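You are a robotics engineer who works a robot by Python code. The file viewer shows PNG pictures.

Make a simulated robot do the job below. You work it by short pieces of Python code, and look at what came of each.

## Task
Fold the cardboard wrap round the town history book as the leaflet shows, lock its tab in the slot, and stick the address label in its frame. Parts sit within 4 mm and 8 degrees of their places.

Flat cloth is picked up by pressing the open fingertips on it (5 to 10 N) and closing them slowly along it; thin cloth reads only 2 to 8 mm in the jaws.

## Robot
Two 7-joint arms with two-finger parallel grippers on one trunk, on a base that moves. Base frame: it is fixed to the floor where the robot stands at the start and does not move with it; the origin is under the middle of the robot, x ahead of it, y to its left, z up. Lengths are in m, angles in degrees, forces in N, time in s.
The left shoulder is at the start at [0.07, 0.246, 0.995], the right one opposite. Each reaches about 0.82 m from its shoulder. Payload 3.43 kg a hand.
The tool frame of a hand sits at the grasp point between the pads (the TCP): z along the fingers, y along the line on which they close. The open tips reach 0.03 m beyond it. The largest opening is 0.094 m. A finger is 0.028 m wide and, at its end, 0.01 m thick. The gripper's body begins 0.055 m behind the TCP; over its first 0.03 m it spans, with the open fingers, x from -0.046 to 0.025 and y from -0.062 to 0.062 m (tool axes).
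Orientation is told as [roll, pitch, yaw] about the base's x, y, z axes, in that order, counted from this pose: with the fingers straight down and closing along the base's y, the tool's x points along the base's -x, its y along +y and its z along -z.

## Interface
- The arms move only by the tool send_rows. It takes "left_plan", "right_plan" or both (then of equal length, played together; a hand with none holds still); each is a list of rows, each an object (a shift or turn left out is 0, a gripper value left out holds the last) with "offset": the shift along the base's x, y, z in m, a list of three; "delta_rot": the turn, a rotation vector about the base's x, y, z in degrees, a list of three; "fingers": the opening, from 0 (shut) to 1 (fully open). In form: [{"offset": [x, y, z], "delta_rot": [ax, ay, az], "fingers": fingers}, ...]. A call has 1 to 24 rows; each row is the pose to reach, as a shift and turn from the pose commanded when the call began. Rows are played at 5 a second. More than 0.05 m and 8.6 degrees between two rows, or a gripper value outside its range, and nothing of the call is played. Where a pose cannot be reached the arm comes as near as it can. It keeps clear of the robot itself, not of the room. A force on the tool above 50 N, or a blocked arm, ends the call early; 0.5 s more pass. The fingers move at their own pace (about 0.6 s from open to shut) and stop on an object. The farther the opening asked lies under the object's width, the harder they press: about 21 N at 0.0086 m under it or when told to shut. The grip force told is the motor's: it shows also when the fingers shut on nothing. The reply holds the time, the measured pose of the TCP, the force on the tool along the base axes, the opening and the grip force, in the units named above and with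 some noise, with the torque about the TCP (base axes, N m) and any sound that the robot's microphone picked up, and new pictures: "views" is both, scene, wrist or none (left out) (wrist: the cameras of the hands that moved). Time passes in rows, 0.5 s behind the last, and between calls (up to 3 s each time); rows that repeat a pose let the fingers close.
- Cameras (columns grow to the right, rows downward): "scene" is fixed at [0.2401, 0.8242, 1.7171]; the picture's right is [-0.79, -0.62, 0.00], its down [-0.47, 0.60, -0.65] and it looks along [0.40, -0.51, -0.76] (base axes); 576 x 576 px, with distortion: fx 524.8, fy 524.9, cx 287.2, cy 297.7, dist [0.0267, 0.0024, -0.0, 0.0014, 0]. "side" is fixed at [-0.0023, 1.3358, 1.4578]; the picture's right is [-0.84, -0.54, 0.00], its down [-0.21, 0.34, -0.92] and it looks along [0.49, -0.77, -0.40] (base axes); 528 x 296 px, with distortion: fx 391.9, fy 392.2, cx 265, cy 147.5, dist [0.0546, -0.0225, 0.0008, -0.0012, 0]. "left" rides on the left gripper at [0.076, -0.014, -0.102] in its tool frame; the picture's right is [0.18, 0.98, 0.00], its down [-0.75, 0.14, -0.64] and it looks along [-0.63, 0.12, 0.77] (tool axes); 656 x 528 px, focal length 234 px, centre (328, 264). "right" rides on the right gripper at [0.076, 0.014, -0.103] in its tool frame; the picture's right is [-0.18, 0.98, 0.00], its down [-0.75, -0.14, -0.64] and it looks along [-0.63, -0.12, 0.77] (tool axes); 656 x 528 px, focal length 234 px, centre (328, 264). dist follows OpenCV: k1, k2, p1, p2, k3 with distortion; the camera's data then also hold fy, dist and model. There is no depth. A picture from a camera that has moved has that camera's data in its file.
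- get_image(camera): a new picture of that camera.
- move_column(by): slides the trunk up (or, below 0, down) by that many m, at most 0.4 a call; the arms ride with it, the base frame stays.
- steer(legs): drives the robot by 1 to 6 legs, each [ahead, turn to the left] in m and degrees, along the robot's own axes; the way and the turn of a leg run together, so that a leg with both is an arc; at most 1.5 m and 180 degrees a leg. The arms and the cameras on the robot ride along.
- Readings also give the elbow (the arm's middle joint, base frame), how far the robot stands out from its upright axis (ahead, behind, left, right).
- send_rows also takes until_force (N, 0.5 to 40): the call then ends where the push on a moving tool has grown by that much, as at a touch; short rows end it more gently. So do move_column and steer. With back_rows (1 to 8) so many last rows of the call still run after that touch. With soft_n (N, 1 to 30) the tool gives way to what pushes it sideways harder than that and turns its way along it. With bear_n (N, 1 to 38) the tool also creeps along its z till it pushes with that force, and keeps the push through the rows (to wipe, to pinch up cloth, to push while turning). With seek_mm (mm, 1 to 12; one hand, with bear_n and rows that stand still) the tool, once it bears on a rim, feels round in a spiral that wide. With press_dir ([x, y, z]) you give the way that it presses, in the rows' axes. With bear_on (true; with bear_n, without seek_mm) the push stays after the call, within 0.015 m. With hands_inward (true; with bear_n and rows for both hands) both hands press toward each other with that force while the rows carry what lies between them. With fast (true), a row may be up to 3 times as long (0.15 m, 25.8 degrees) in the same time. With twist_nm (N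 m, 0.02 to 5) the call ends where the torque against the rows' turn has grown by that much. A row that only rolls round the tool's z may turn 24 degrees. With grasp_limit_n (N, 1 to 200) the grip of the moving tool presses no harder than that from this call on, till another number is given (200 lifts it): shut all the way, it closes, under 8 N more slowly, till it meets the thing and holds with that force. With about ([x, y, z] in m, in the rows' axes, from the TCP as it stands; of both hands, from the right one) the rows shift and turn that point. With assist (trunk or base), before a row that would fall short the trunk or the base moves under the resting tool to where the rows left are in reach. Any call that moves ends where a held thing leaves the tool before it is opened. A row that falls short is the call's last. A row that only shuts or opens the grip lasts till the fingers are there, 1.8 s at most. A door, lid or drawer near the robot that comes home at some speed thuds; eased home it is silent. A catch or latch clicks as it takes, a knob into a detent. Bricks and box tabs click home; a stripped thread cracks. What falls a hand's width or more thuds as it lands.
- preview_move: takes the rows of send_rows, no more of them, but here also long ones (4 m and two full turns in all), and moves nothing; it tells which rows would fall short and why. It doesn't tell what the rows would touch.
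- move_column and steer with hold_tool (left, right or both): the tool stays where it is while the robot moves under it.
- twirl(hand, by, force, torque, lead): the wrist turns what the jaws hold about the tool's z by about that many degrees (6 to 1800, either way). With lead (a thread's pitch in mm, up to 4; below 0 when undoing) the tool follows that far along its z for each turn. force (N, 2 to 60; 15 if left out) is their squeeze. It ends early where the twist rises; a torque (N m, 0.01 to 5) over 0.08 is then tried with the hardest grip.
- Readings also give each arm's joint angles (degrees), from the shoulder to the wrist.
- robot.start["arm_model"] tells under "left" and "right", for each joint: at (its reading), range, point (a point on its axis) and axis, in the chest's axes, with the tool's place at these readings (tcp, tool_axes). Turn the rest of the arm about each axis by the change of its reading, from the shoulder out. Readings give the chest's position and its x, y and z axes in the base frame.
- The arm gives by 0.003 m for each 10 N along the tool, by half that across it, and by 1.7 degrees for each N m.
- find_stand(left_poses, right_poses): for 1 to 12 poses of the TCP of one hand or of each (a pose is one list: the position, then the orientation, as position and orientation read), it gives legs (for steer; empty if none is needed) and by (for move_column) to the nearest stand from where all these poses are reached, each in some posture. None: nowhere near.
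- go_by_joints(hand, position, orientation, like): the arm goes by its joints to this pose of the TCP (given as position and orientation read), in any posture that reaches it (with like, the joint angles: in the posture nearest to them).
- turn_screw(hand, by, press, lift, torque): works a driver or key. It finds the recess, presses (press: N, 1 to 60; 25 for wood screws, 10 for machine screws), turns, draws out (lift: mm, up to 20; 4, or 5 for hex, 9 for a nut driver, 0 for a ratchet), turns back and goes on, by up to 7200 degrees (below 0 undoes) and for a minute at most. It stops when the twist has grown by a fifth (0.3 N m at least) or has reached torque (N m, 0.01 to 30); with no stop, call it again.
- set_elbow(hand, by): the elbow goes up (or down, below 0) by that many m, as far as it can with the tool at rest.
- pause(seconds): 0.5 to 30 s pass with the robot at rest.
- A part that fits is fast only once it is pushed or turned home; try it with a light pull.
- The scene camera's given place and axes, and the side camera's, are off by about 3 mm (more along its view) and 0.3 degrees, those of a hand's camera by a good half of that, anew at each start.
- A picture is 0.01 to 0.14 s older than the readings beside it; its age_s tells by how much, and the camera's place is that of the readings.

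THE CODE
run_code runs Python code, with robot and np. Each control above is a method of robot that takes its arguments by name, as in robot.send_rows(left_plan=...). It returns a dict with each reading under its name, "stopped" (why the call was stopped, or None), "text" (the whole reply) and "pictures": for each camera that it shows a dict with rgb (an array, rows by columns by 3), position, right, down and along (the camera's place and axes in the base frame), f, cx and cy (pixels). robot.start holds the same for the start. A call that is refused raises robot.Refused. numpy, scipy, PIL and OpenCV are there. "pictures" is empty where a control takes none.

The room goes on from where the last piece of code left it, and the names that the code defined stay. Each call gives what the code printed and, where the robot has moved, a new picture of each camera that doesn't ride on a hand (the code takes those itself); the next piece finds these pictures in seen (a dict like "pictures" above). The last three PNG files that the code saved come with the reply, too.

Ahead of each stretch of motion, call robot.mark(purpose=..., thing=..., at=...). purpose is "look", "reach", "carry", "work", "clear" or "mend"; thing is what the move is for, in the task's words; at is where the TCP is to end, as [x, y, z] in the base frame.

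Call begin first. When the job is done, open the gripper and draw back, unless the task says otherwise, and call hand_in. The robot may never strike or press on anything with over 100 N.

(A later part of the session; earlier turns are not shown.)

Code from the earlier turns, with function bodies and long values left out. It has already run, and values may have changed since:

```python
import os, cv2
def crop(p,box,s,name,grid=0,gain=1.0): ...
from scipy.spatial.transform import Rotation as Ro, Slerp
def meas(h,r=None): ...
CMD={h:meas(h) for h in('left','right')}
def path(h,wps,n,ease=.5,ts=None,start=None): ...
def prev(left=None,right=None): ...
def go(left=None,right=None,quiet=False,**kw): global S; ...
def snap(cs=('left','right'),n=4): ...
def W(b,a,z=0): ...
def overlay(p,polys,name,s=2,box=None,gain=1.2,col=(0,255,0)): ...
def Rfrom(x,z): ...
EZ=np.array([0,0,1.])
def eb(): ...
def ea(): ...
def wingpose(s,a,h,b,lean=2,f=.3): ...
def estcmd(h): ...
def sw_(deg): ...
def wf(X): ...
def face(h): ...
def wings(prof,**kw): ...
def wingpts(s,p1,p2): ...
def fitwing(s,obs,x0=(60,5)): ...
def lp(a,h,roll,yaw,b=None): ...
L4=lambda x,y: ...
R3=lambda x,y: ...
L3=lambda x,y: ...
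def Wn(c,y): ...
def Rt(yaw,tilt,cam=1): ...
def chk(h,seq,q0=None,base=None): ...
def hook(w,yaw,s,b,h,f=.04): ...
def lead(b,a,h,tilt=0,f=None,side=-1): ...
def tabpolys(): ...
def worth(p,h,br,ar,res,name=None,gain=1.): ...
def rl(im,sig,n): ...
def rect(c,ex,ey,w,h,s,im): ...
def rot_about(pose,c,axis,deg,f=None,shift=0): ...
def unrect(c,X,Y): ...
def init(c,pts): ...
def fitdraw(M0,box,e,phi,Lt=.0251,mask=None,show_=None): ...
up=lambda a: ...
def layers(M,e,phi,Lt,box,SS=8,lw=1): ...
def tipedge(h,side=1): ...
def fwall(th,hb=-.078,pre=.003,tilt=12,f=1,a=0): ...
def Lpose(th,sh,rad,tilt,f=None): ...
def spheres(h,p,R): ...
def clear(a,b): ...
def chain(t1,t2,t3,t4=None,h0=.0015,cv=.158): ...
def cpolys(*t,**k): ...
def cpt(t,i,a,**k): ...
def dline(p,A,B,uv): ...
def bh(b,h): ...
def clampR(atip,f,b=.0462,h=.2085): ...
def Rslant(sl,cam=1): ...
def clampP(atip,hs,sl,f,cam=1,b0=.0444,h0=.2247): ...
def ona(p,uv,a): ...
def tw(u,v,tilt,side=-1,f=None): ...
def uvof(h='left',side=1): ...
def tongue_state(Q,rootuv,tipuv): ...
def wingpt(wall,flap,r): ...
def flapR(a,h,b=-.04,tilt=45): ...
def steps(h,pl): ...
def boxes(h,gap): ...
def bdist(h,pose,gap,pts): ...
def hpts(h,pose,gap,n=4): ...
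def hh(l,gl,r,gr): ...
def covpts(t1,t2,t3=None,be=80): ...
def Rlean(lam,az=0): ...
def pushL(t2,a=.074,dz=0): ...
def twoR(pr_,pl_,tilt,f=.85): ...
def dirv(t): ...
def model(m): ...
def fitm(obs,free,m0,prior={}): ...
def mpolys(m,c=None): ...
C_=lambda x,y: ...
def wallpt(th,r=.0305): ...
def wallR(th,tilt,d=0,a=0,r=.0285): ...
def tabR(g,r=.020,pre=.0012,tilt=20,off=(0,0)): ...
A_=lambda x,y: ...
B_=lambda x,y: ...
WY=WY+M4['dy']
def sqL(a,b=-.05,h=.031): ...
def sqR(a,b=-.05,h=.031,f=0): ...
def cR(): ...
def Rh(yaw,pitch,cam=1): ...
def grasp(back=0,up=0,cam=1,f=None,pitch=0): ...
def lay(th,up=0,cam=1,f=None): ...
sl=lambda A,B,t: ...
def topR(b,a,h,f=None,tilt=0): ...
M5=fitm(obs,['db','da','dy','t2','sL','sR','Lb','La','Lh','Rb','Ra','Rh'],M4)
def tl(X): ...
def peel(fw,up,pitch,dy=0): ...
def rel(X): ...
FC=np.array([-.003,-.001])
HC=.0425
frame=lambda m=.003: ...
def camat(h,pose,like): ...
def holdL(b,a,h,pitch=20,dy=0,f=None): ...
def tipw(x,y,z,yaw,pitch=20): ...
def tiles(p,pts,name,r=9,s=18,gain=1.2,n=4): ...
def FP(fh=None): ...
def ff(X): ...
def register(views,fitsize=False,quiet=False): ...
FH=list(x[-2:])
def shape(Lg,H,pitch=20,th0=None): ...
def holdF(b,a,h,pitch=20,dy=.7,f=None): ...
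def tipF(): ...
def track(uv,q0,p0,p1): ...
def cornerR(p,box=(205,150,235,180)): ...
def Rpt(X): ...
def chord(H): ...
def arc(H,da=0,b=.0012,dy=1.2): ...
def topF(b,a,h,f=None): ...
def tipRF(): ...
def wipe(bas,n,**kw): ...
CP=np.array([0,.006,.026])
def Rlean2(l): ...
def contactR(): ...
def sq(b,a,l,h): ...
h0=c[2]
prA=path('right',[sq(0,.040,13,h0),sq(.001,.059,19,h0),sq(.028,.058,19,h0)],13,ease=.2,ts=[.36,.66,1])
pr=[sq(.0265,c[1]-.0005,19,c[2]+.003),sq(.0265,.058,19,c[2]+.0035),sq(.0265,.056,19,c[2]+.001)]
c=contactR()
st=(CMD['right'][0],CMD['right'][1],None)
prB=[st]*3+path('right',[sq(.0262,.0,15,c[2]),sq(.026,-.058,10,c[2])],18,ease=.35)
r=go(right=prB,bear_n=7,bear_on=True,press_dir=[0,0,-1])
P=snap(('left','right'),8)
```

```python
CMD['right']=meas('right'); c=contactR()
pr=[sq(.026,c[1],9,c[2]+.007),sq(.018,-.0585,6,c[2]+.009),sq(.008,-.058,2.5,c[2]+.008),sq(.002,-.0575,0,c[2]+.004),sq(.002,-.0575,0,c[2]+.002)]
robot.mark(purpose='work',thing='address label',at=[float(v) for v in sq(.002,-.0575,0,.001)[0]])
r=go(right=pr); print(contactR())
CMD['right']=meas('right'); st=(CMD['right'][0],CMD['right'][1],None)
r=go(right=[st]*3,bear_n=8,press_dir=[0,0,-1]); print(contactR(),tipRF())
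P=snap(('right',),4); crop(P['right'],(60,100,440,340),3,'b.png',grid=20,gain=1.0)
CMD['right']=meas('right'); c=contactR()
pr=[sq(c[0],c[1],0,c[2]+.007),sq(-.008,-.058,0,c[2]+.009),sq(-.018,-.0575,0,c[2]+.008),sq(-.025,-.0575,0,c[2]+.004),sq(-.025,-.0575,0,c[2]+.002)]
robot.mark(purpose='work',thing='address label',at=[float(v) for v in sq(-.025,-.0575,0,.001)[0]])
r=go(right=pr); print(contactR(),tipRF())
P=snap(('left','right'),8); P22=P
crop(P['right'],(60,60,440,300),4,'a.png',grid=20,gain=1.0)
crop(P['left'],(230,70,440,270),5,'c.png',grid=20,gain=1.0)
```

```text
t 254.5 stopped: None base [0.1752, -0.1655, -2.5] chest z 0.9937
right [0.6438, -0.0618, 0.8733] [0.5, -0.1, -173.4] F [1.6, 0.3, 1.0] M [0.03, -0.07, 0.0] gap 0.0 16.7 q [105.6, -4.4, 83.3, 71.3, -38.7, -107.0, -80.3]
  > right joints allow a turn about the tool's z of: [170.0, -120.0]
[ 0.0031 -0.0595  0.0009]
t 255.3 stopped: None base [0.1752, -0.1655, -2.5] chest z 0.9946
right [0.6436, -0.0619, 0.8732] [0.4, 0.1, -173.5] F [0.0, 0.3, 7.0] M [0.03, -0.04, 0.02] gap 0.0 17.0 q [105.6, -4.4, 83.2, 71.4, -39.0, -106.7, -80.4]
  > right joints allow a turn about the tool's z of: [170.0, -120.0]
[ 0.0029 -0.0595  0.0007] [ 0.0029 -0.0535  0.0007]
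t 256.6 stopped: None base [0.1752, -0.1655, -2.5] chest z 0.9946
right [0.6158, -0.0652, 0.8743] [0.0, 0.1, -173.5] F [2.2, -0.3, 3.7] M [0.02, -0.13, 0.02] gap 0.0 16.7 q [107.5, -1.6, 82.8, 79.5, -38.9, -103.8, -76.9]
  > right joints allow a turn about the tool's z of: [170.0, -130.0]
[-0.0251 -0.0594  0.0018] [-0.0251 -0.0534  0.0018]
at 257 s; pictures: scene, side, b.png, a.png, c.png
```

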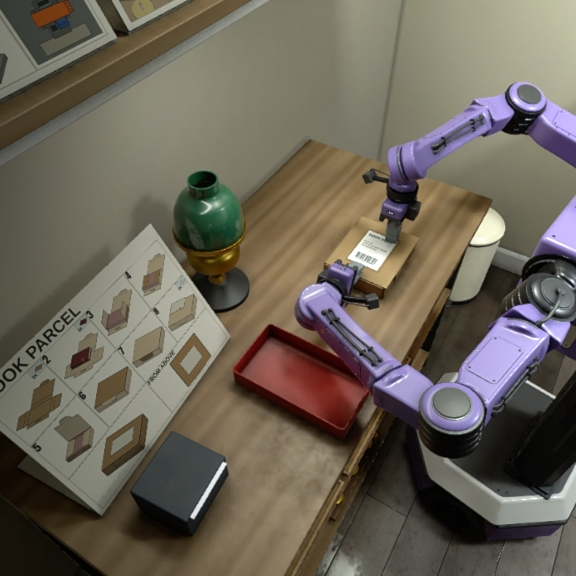

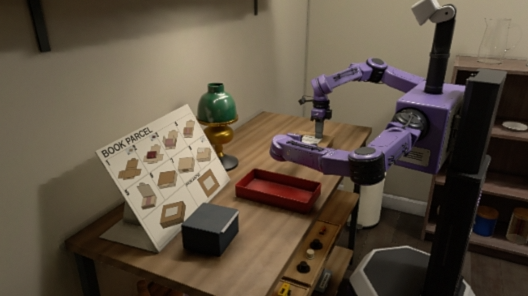

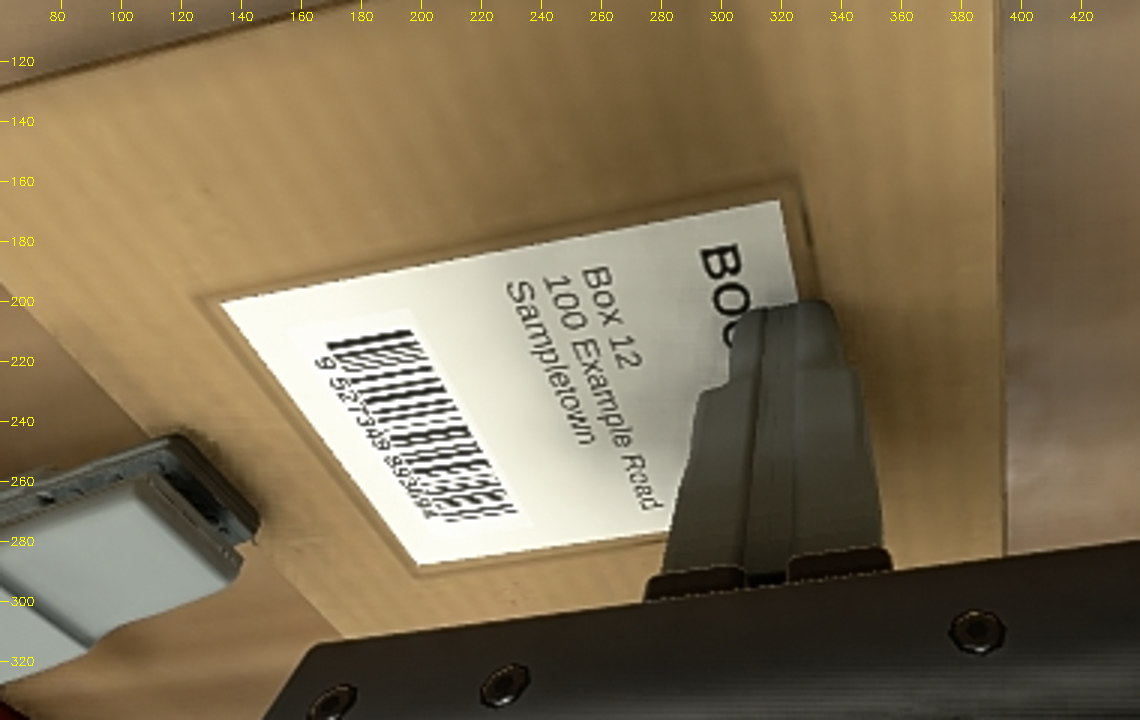

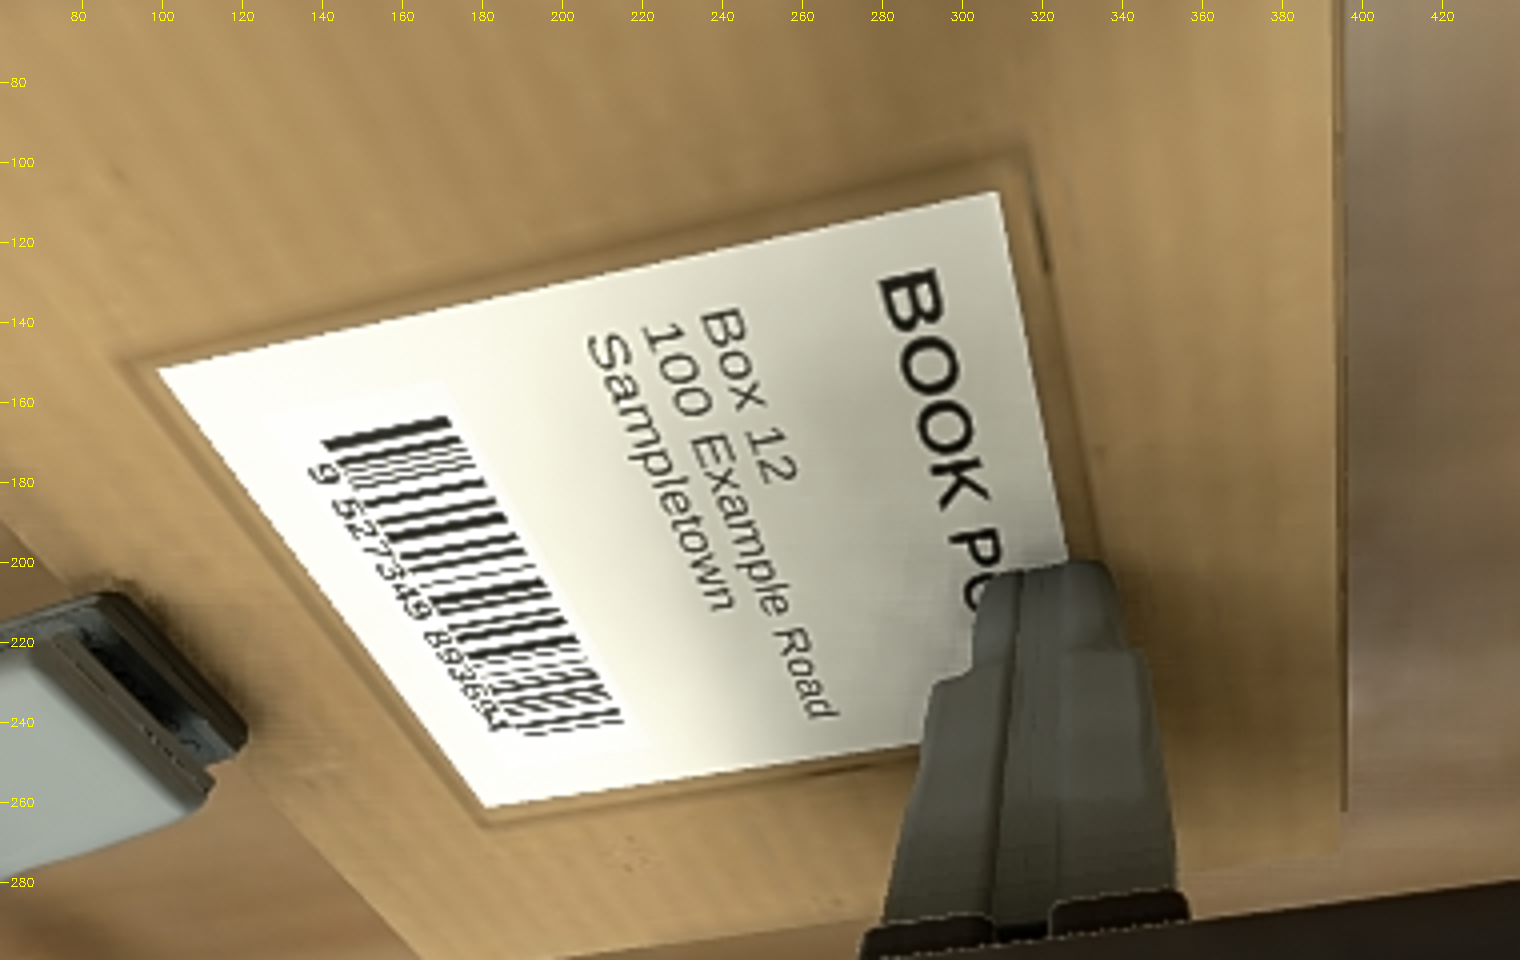

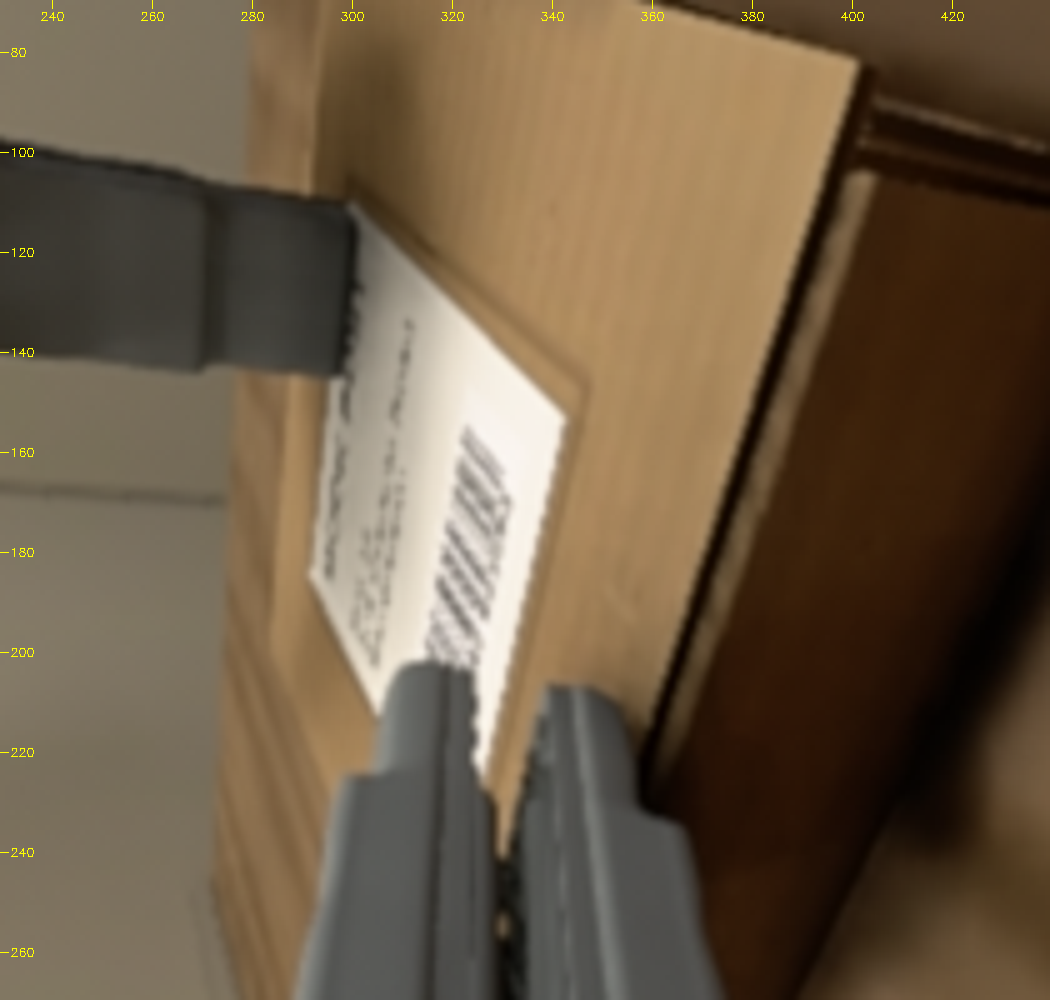

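```python
CMD['right']=meas('right'); c=contactR(); st=(CMD['right'][0],CMD['right'][1],None)
prC=[st]*2+path('right',[sq(-.0255,-.02,2,c[2]),sq(-.025,.058,15,c[2])],19,ease=.35,ts=[.34,1])
print(min(round(hh(meas('left'),.008,x,0),4) for x in prC[-6:])); prev(None,prC)
robot.mark(purpose='work',thing='address label',at=[float(v) for v in prC[-1][0]])
r=go(right=prC,bear_n=7,press_dir=[0,0,-1]); print(contactR(),r['left_ft_force'],tipF())
P=snap(('left','right'),8); P23=P
crop(P['right'],(220,60,620,300),4,'a.png',grid=20,gain=1.0)
crop(P['left'],(230,70,440,270),5,'c.png',grid=20,gain=1.0)
```

```text
0.0082
preview: every row is in reach
t 261.3 stopped: None base [0.1752, -0.1655, -2.5] chest z 0.9945
right [0.6037, 0.0423, 0.8751] [-14.3, -0.2, -173.5] F [-0.2, -6.7, 5.4] M [-0.22, -0.03, -0.04] gap 0.0 16.8 q [103.4, -14.0, 86.3, 65.8, -43.5, -90.5, -83.4]
  > right joints allow a turn about the tool's z of: [130.0, -100.0]
[-0.025   0.0554  0.0019] [0.2, 3.4, 9.3] [-0.0011  0.0853  0.0132]
at 261 s; pictures: scene, side, a.png, c.png
```

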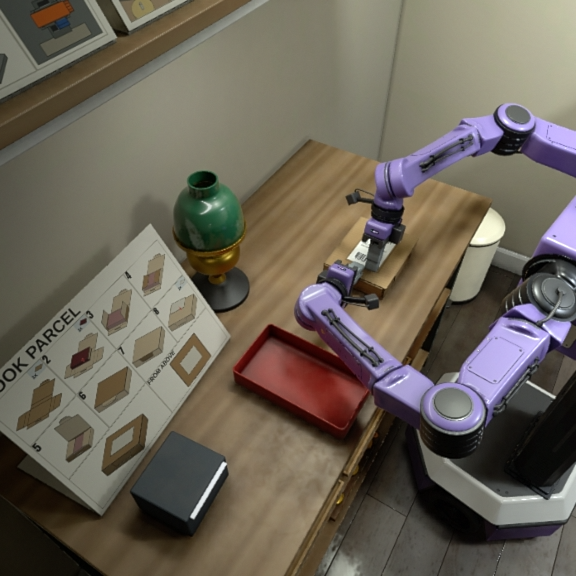

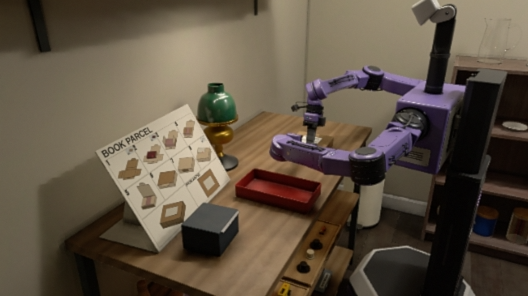

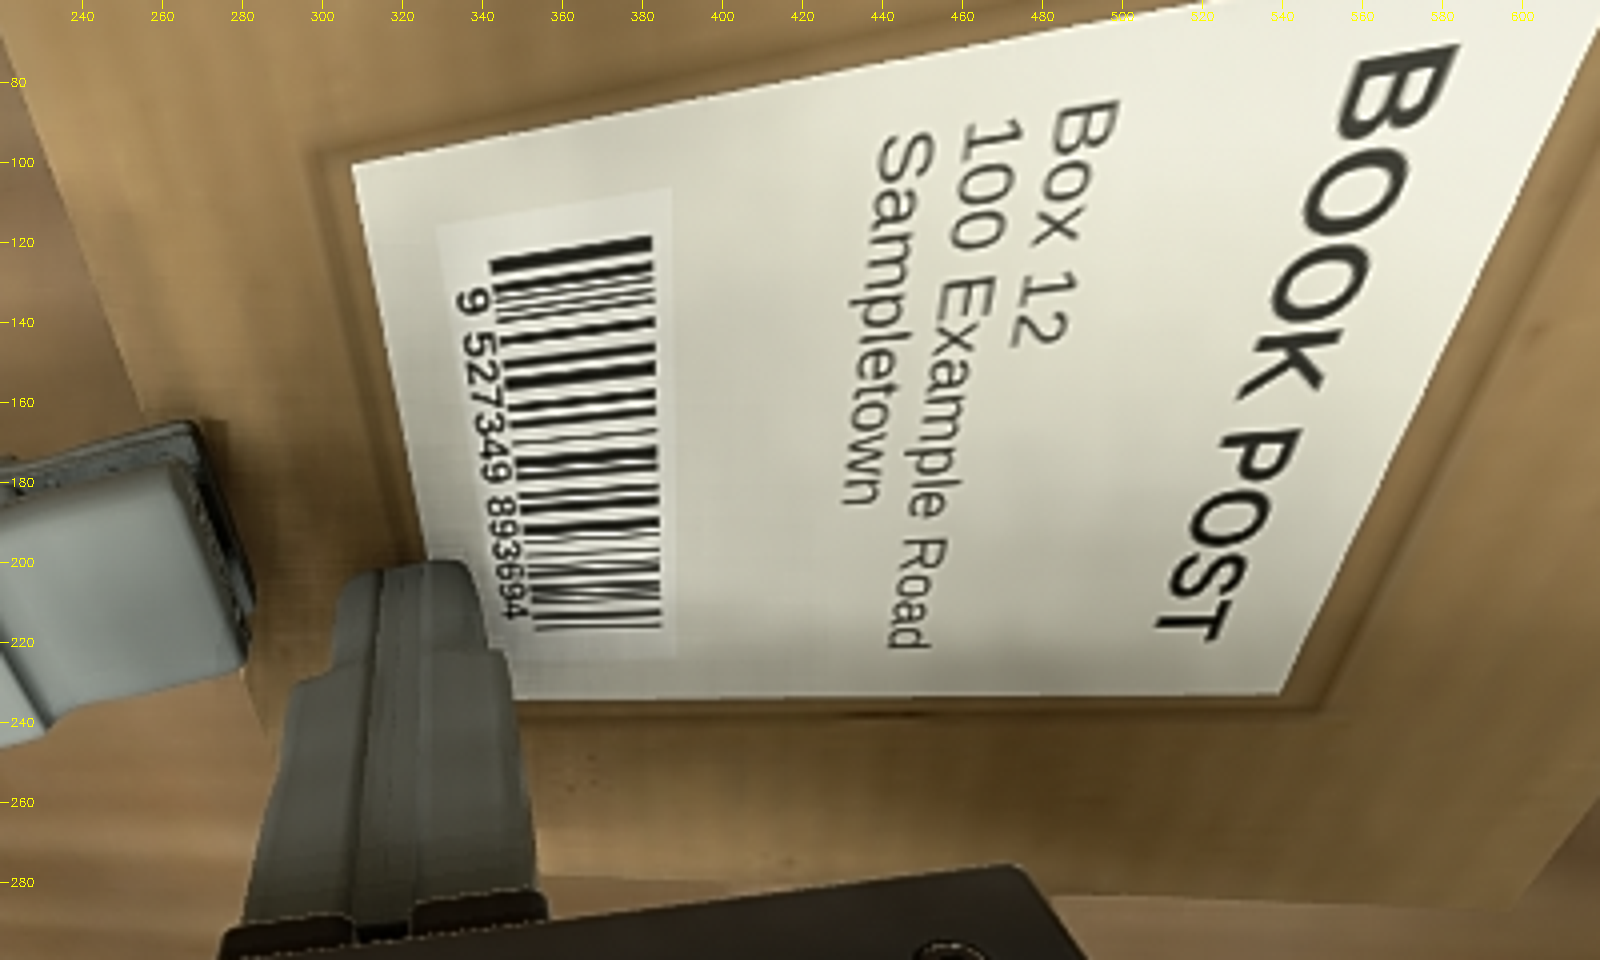

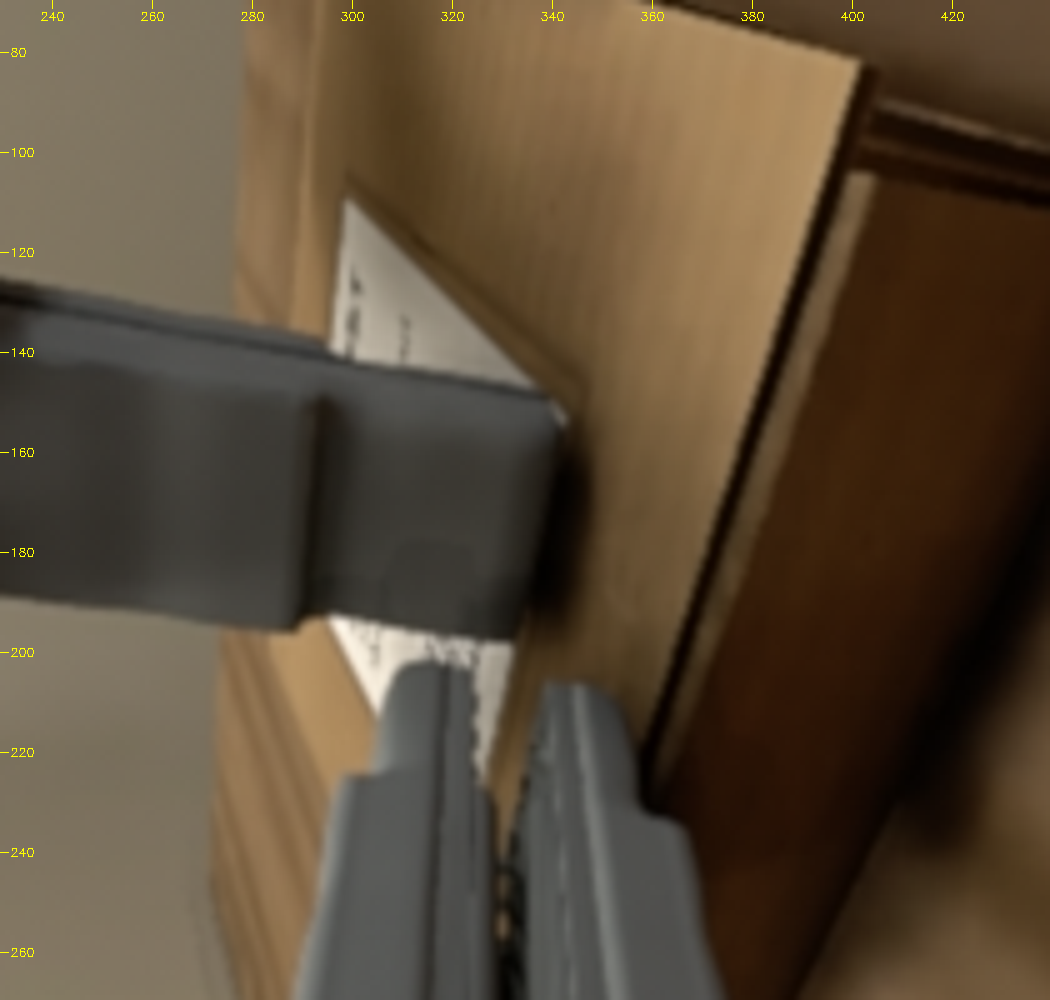

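```python
CMD['right']=meas('right'); CMD['left']=meas('left'); c=contactR(); t=tipF()
first=[sq(c[0],c[1]+.002,14.3,c[2]),sq(c[0],c[1]+.0035,14.3,c[2])]
endR=sq(-.03,-.125,8,.125)
w1=sq(c[0],c[1]-.001,14.3,.018); w2=sq(-.027,.01,12,.07)
pr=first+path('right',[(w1[0],w1[1],None),(w2[0],w2[1],None),(endR[0],endR[1],1.0)],14,ease=.6,start=first[-1][:2],ts=[.16,.45,1])
hold=(CMD['left'][0],CMD['left'][1],None)
pl=[hold]*4+path('left',[holdF(t[0],t[1]+.003,t[2]+.014,dy=1.2),holdF(-.025,.125,.06,23,dy=4),holdF(-.075,.185,.105,28,dy=12,f=1.0)],12,ease=.6,ts=[.18,.52,1])
print(steps('left',pl),steps('right',pr),[round(hh(a,.094 if a[2] else .008,b,.094 if b[2] else 0),3) for a,b in zip(pl,pr)])
prev(pl,pr)
robot.mark(purpose='clear',thing='parcel',at=[float(v) for v in pr[-1][0]])
r=go(pl,pr)
P=snap(('left','right','scene','side'),12); P24=P
crop(P['right'],(0,40,400,340),4,'a.png',grid=20,gain=1.1)
crop(P['left'],(250,80,520,320),5,'c.png',grid=20,gain=1.5)
crop(P['scene'],(300,190,460,320),7,'b.png',grid=20,gain=1.2)
```

```text
(np.float64(0.021), np.float64(2.0)) (np.float64(0.024), np.float64(0.7)) [0.011, 0.01, 0.009, 0.009, 0.011, 0.017, 0.033, 0.058, 0.049, 0.078, 0.087, 0.118, 0.149, 0.177, 0.201, 0.218]
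preview: every row is in reach
t 265.2 stopped: None base [0.1752, -0.1655, -2.5] chest z 0.9957
left [0.5313, 0.1895, 0.9561] [-62.1, 0.1, 18.2] F [0.1, 0.3, -0.2] M [0.02, 0.01, -0.05] gap 0.0941 0.1 q [110.6, 120.1, 85.1, 123.3, -8.0, -93.1, 54.3]
right [0.6202, -0.1304, 0.9945] [-9.0, -0.2, -173.6] F [-0.1, 0.3, -0.1] M [-0.02, -0.03, 0.01] gap 0.0938 0.0 q [116.0, 14.3, 90.5, 86.1, -25.7, -109.9, -79.2]
  > left joints allow a turn about the tool's z of: [260.0, -170.0]
  > right joints allow a turn about the tool's z of: [290.0, -130.0]
at 265 s; pictures: scene, side, a.png, c.png, b.png
```

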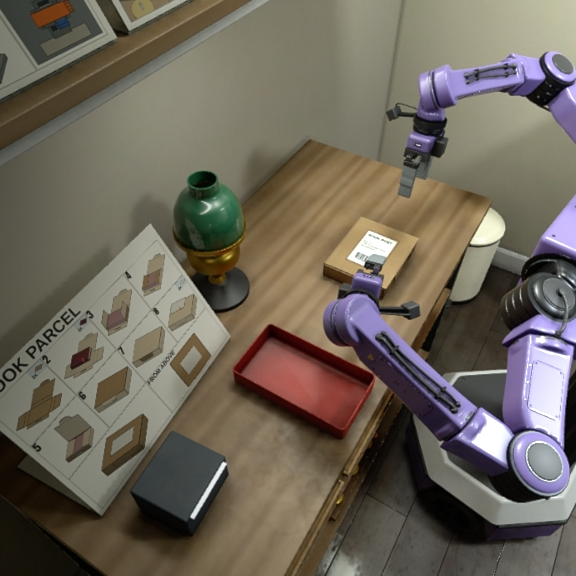

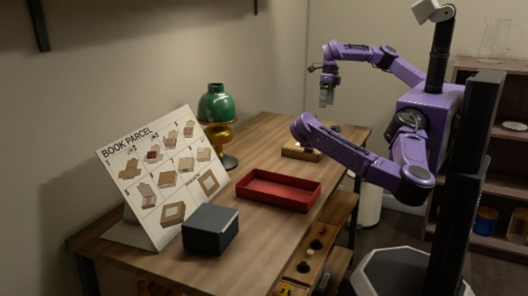

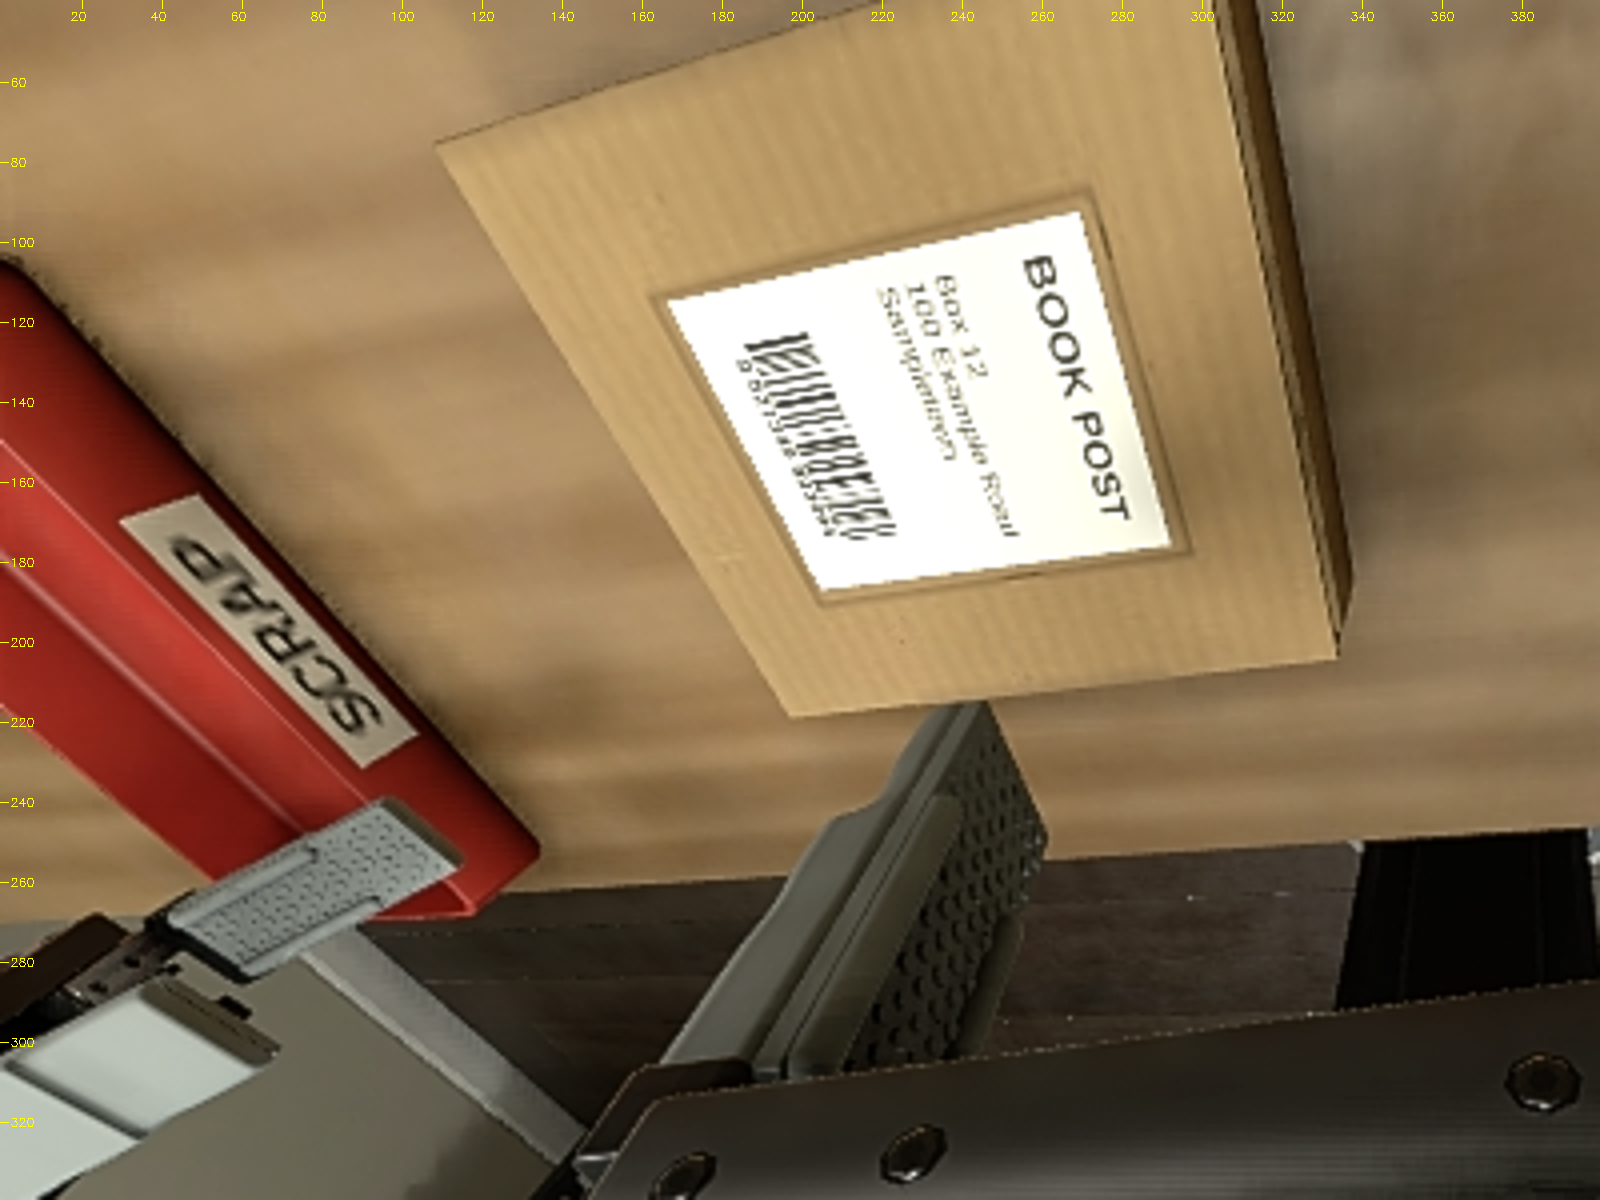

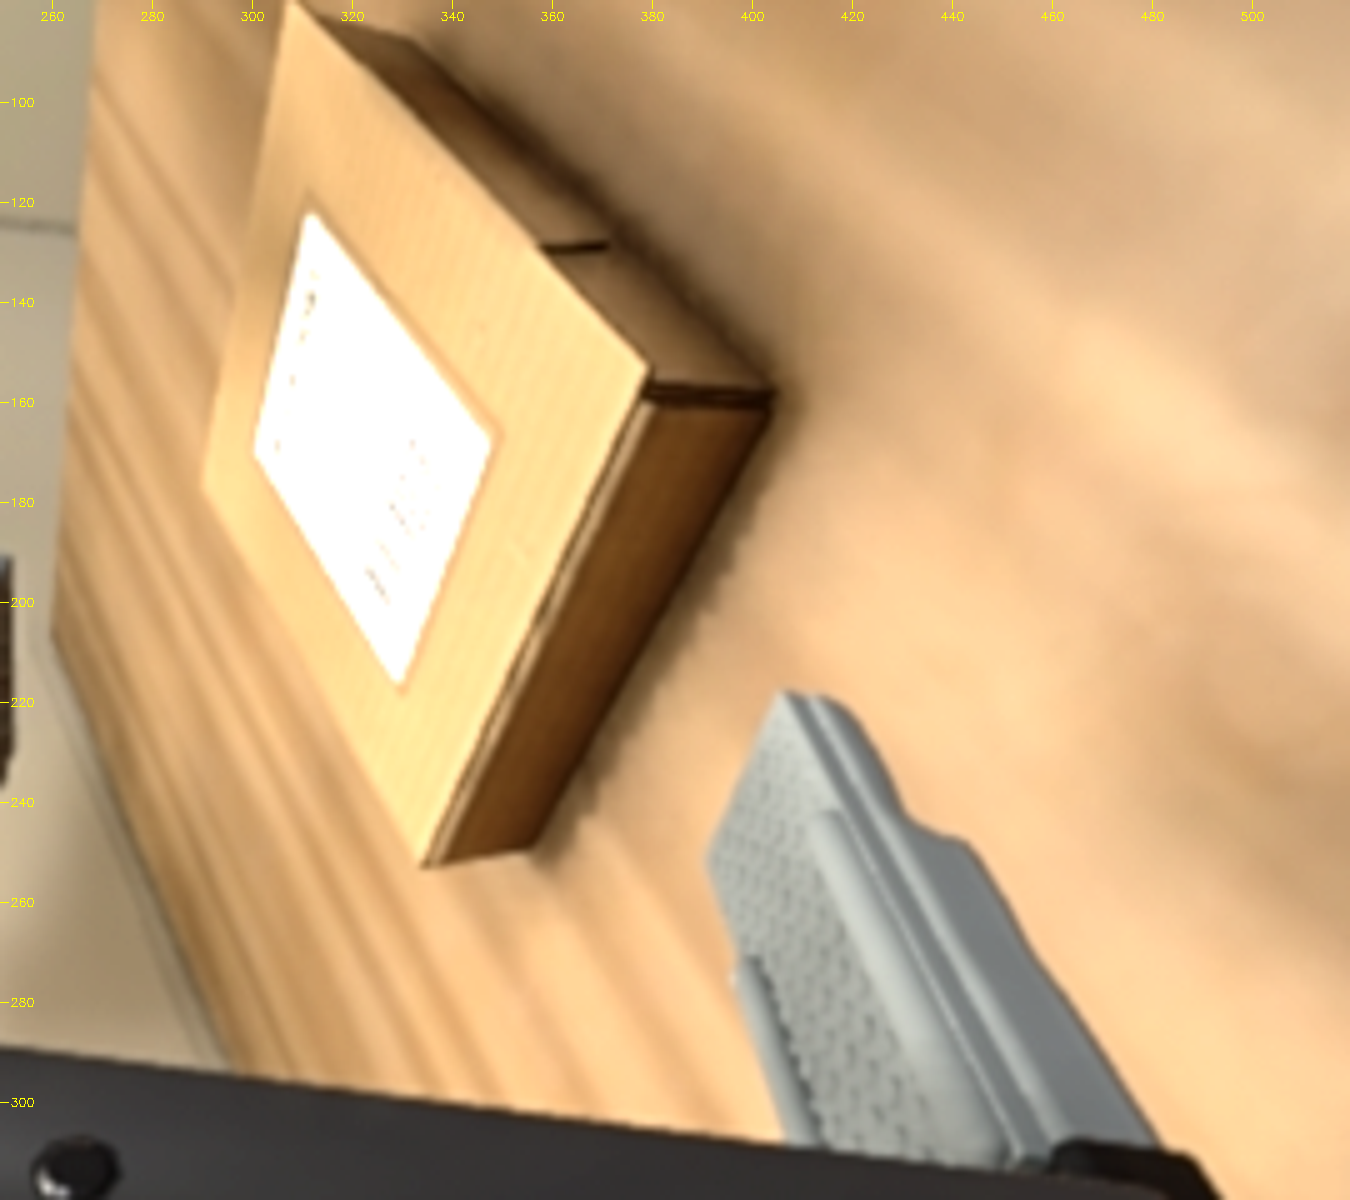

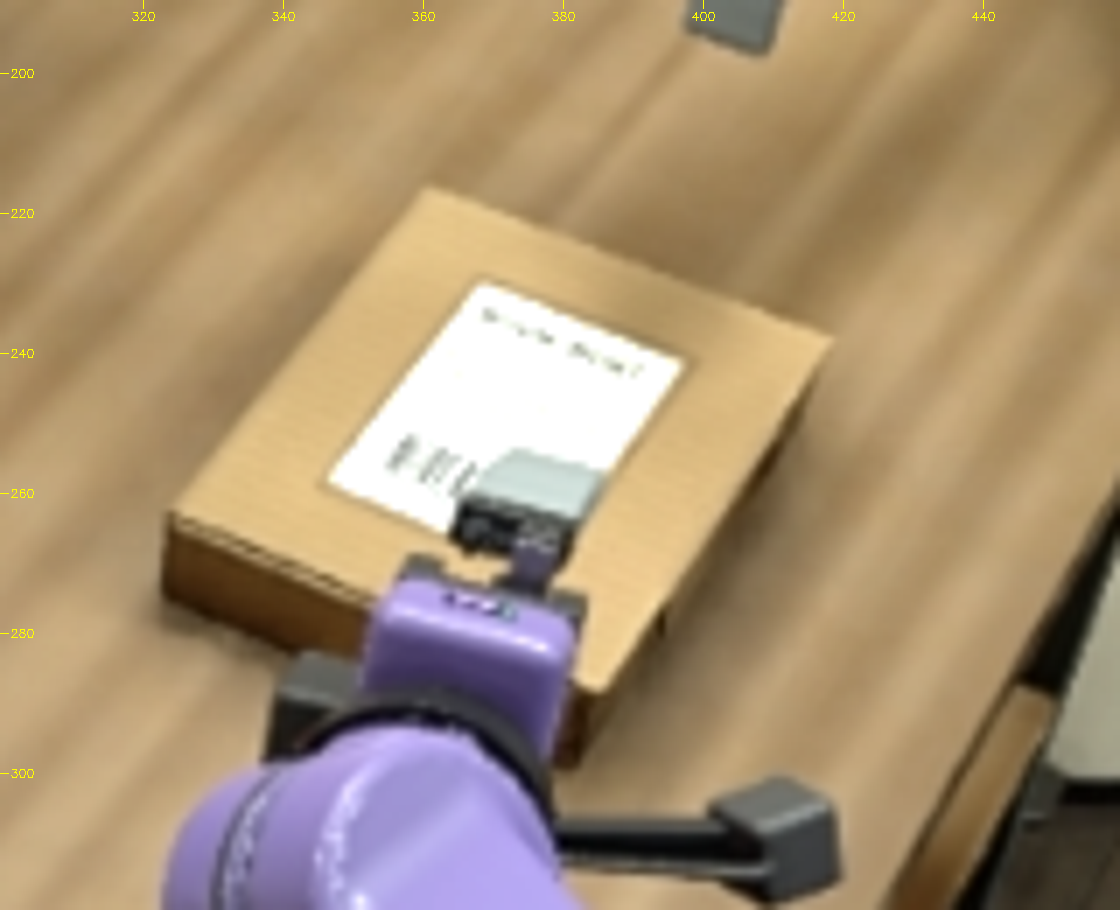

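```python
L,Rr,Sc=P24['left'],P24['right'],P24['scene']
fu={'f_fr':(271.7,87),'f_fl':(162.3,113.2),'f_nl':(204.3,190.6),'f_nr':(297.3,177.7)}
lu={'B':(269.4,92.2),'C':(166,114.6),'D':(205,187),'A':(292.2,175.5)}
tiles(Rr,list(fu.values())+list(lu.values()),'a.png',gain=1.1)
sg={'f_fr':(1,-1),'f_fl':(1,1),'f_nl':(-1,1),'f_nr':(-1,-1)}
Hm=cv2.getPerspectiveTransform(np.float32([fu[k] for k in sg]),np.float32([np.array(sg[k])*FH for k in sg]))
Q=cv2.perspectiveTransform(np.float32([list(lu.values())]),Hm)[0]
d=Q[1]+Q[2]-Q[0]-Q[3]; print('label corners',Q.round(4).tolist(),'centre',Q.mean(0).round(4),'turn',np.degrees(np.arctan2(-d[0],d[1])).round(1))
crop(L,(320,75,420,180),12,'b.png',grid=10,gain=1.8)
obs=[('L',L,'cfLo',(378.7,153)),('L',L,'cbLo',(333.3,252.7)),('L',L,'cbRo',(289.3,177.3)),('L',L,'w1Lf',(379.5,161)),('L',L,'w0Lf',(403.8,162.3)),('L',L,'w0Lb',(356,248.7)),('L',L,'w1Lb',(337,252.3)),
('L',L,'teLo',(371.3,127.8)),('L',L,'trLo',(357,128.7)),('L',L,'f0Lo',(404.5,156.7)),('L',L,'f0Ro',(332,87)),
('R',Rr,'cbLo',(108,75.7)),('R',Rr,'cfLo',(197,218.7)),('R',Rr,'cfRo',(333.7,204.2)),
('S',Sc,'cbRo',(360.7,216)),('S',Sc,'cfRo',(418.7,237.8)),('S',Sc,'cbLo',(323.7,262.5)),('S',Sc,'cfLo',(385.5,288))]
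M6=fitm(obs,['db','da','dy','t2','sL','g','Lb','La','Lh','Rb','Ra','Rh'],{**M5,'db':0,'da':0})
overlay(L,mpolys(M6,'L'),'c.png',6,(280,70,420,260),1.6)
```

```text
label corners [[0.038100000470876694, -0.05779999867081642], [0.039500001817941666, 0.057999998331069946], [-0.03720000013709068, 0.05779999867081642], [-0.03819999843835831, -0.05620000138878822]] centre [0.0006 0.0004] turn -0.6
{'db': ((0.0013), 0.0008), 'da': ((0.0001), 0.0011), 'dy': ((-0.0), 0.2), 't2': ((179.8), 0.3), 'sL': ((87.8), 1.6), 'g': ((93.2), 1.9), 'Lb': ((-0.001), 0.001), 'La': ((0.002), 0.0013), 'Lh': ((0.0007), 0.0009), 'Rb': ((0.0004), 0.0009), 'Ra': ((0.0002), 0.0012), 'Rh': ((0.0013), 0.001)}
[('Lw0Lf', 0.9, -1.5), ('Lw1Lb', -1.2, 1.4), ('Lf0Lo', -0.3, 1.9)]
at 265 s; pictures: a.png, b.png, c.png
```

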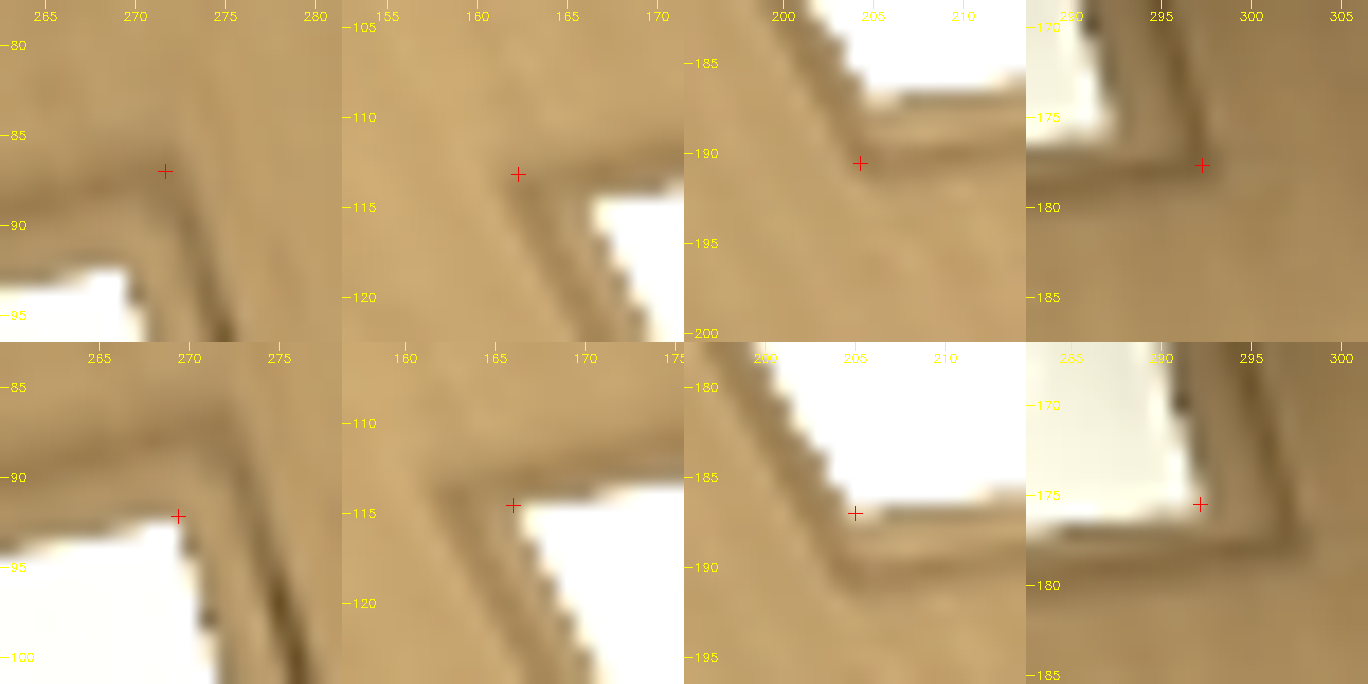

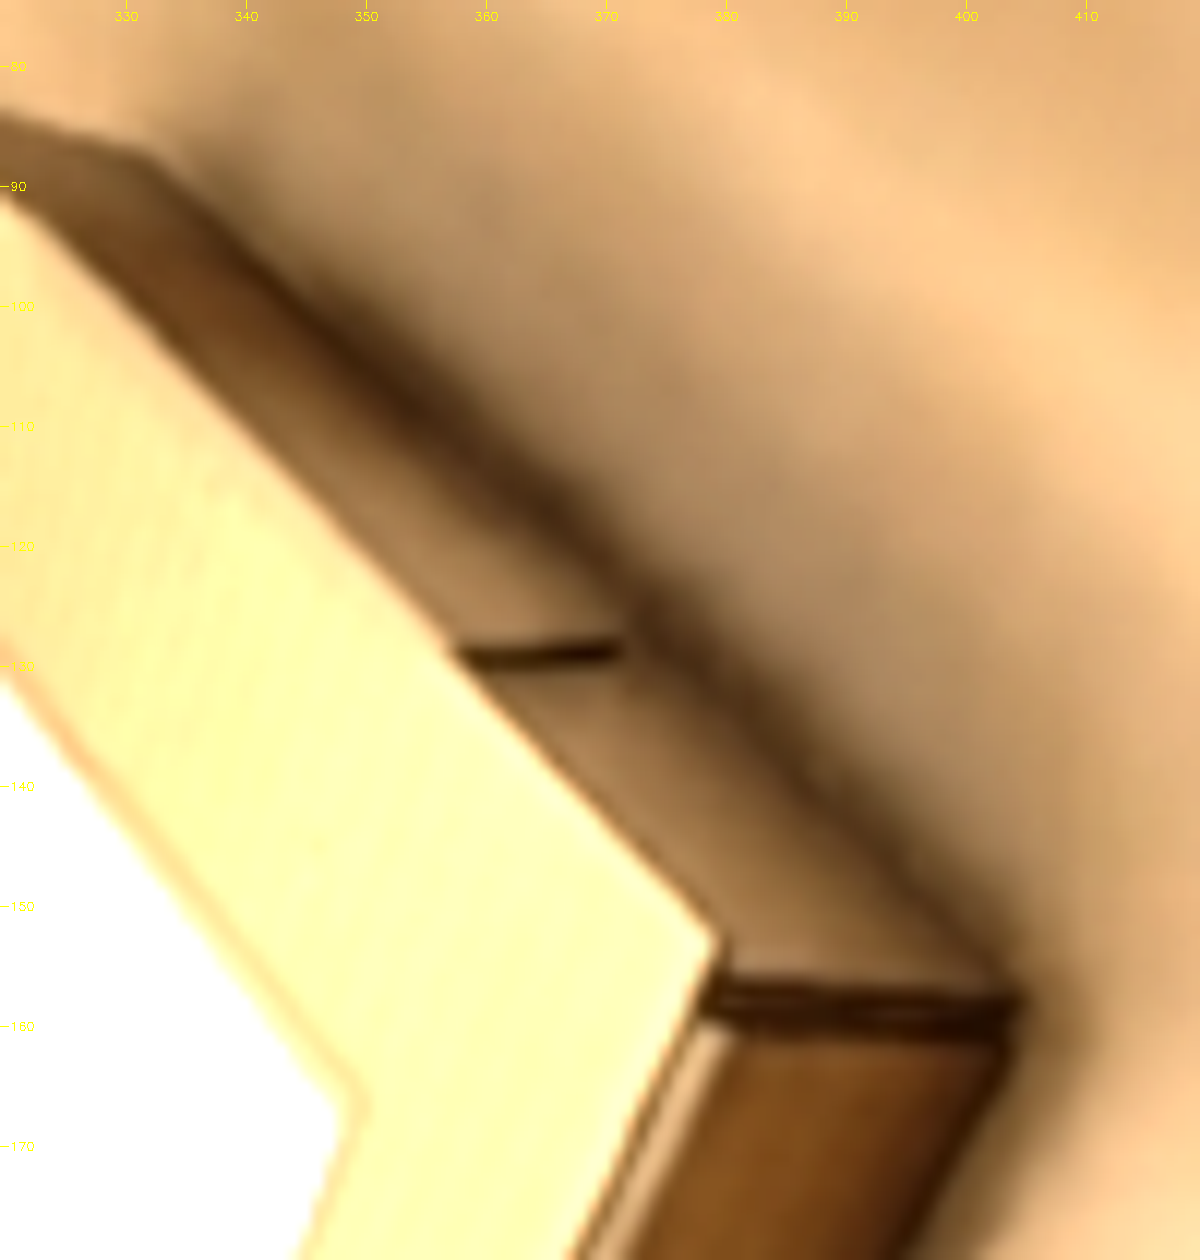

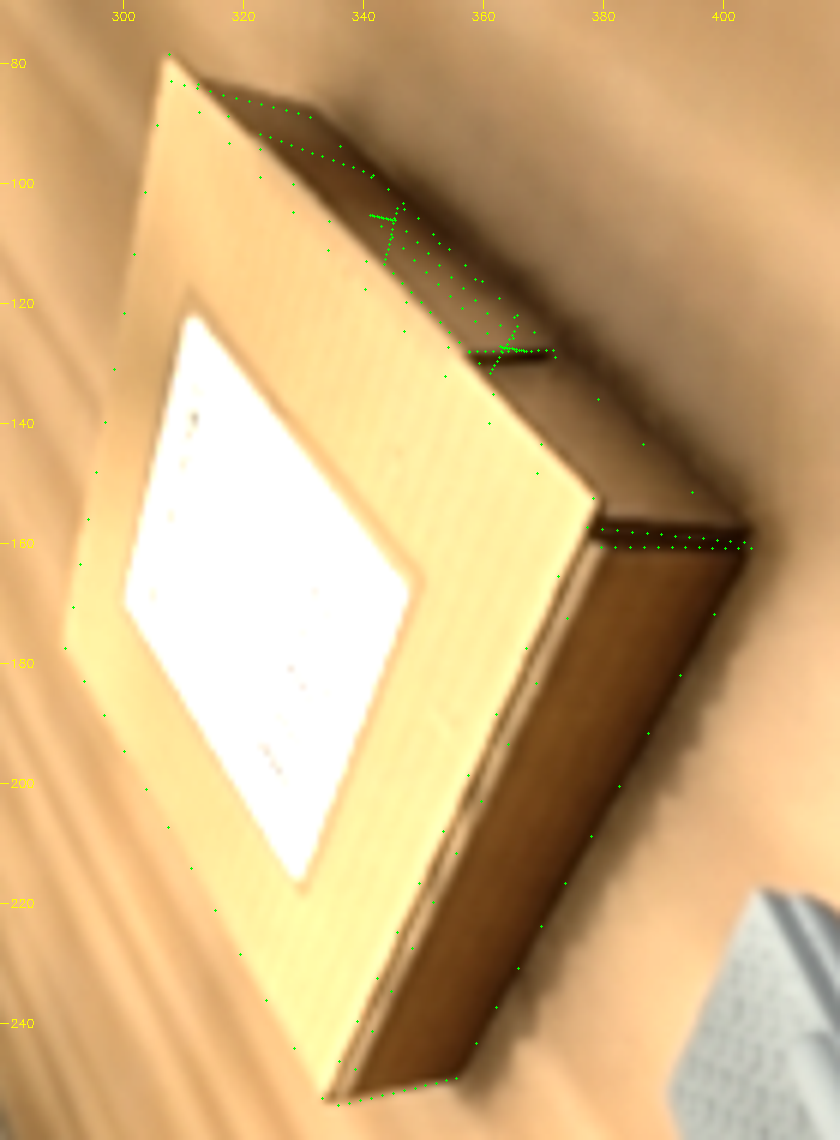

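Request:
hand_in()

```text
Handed in.
```

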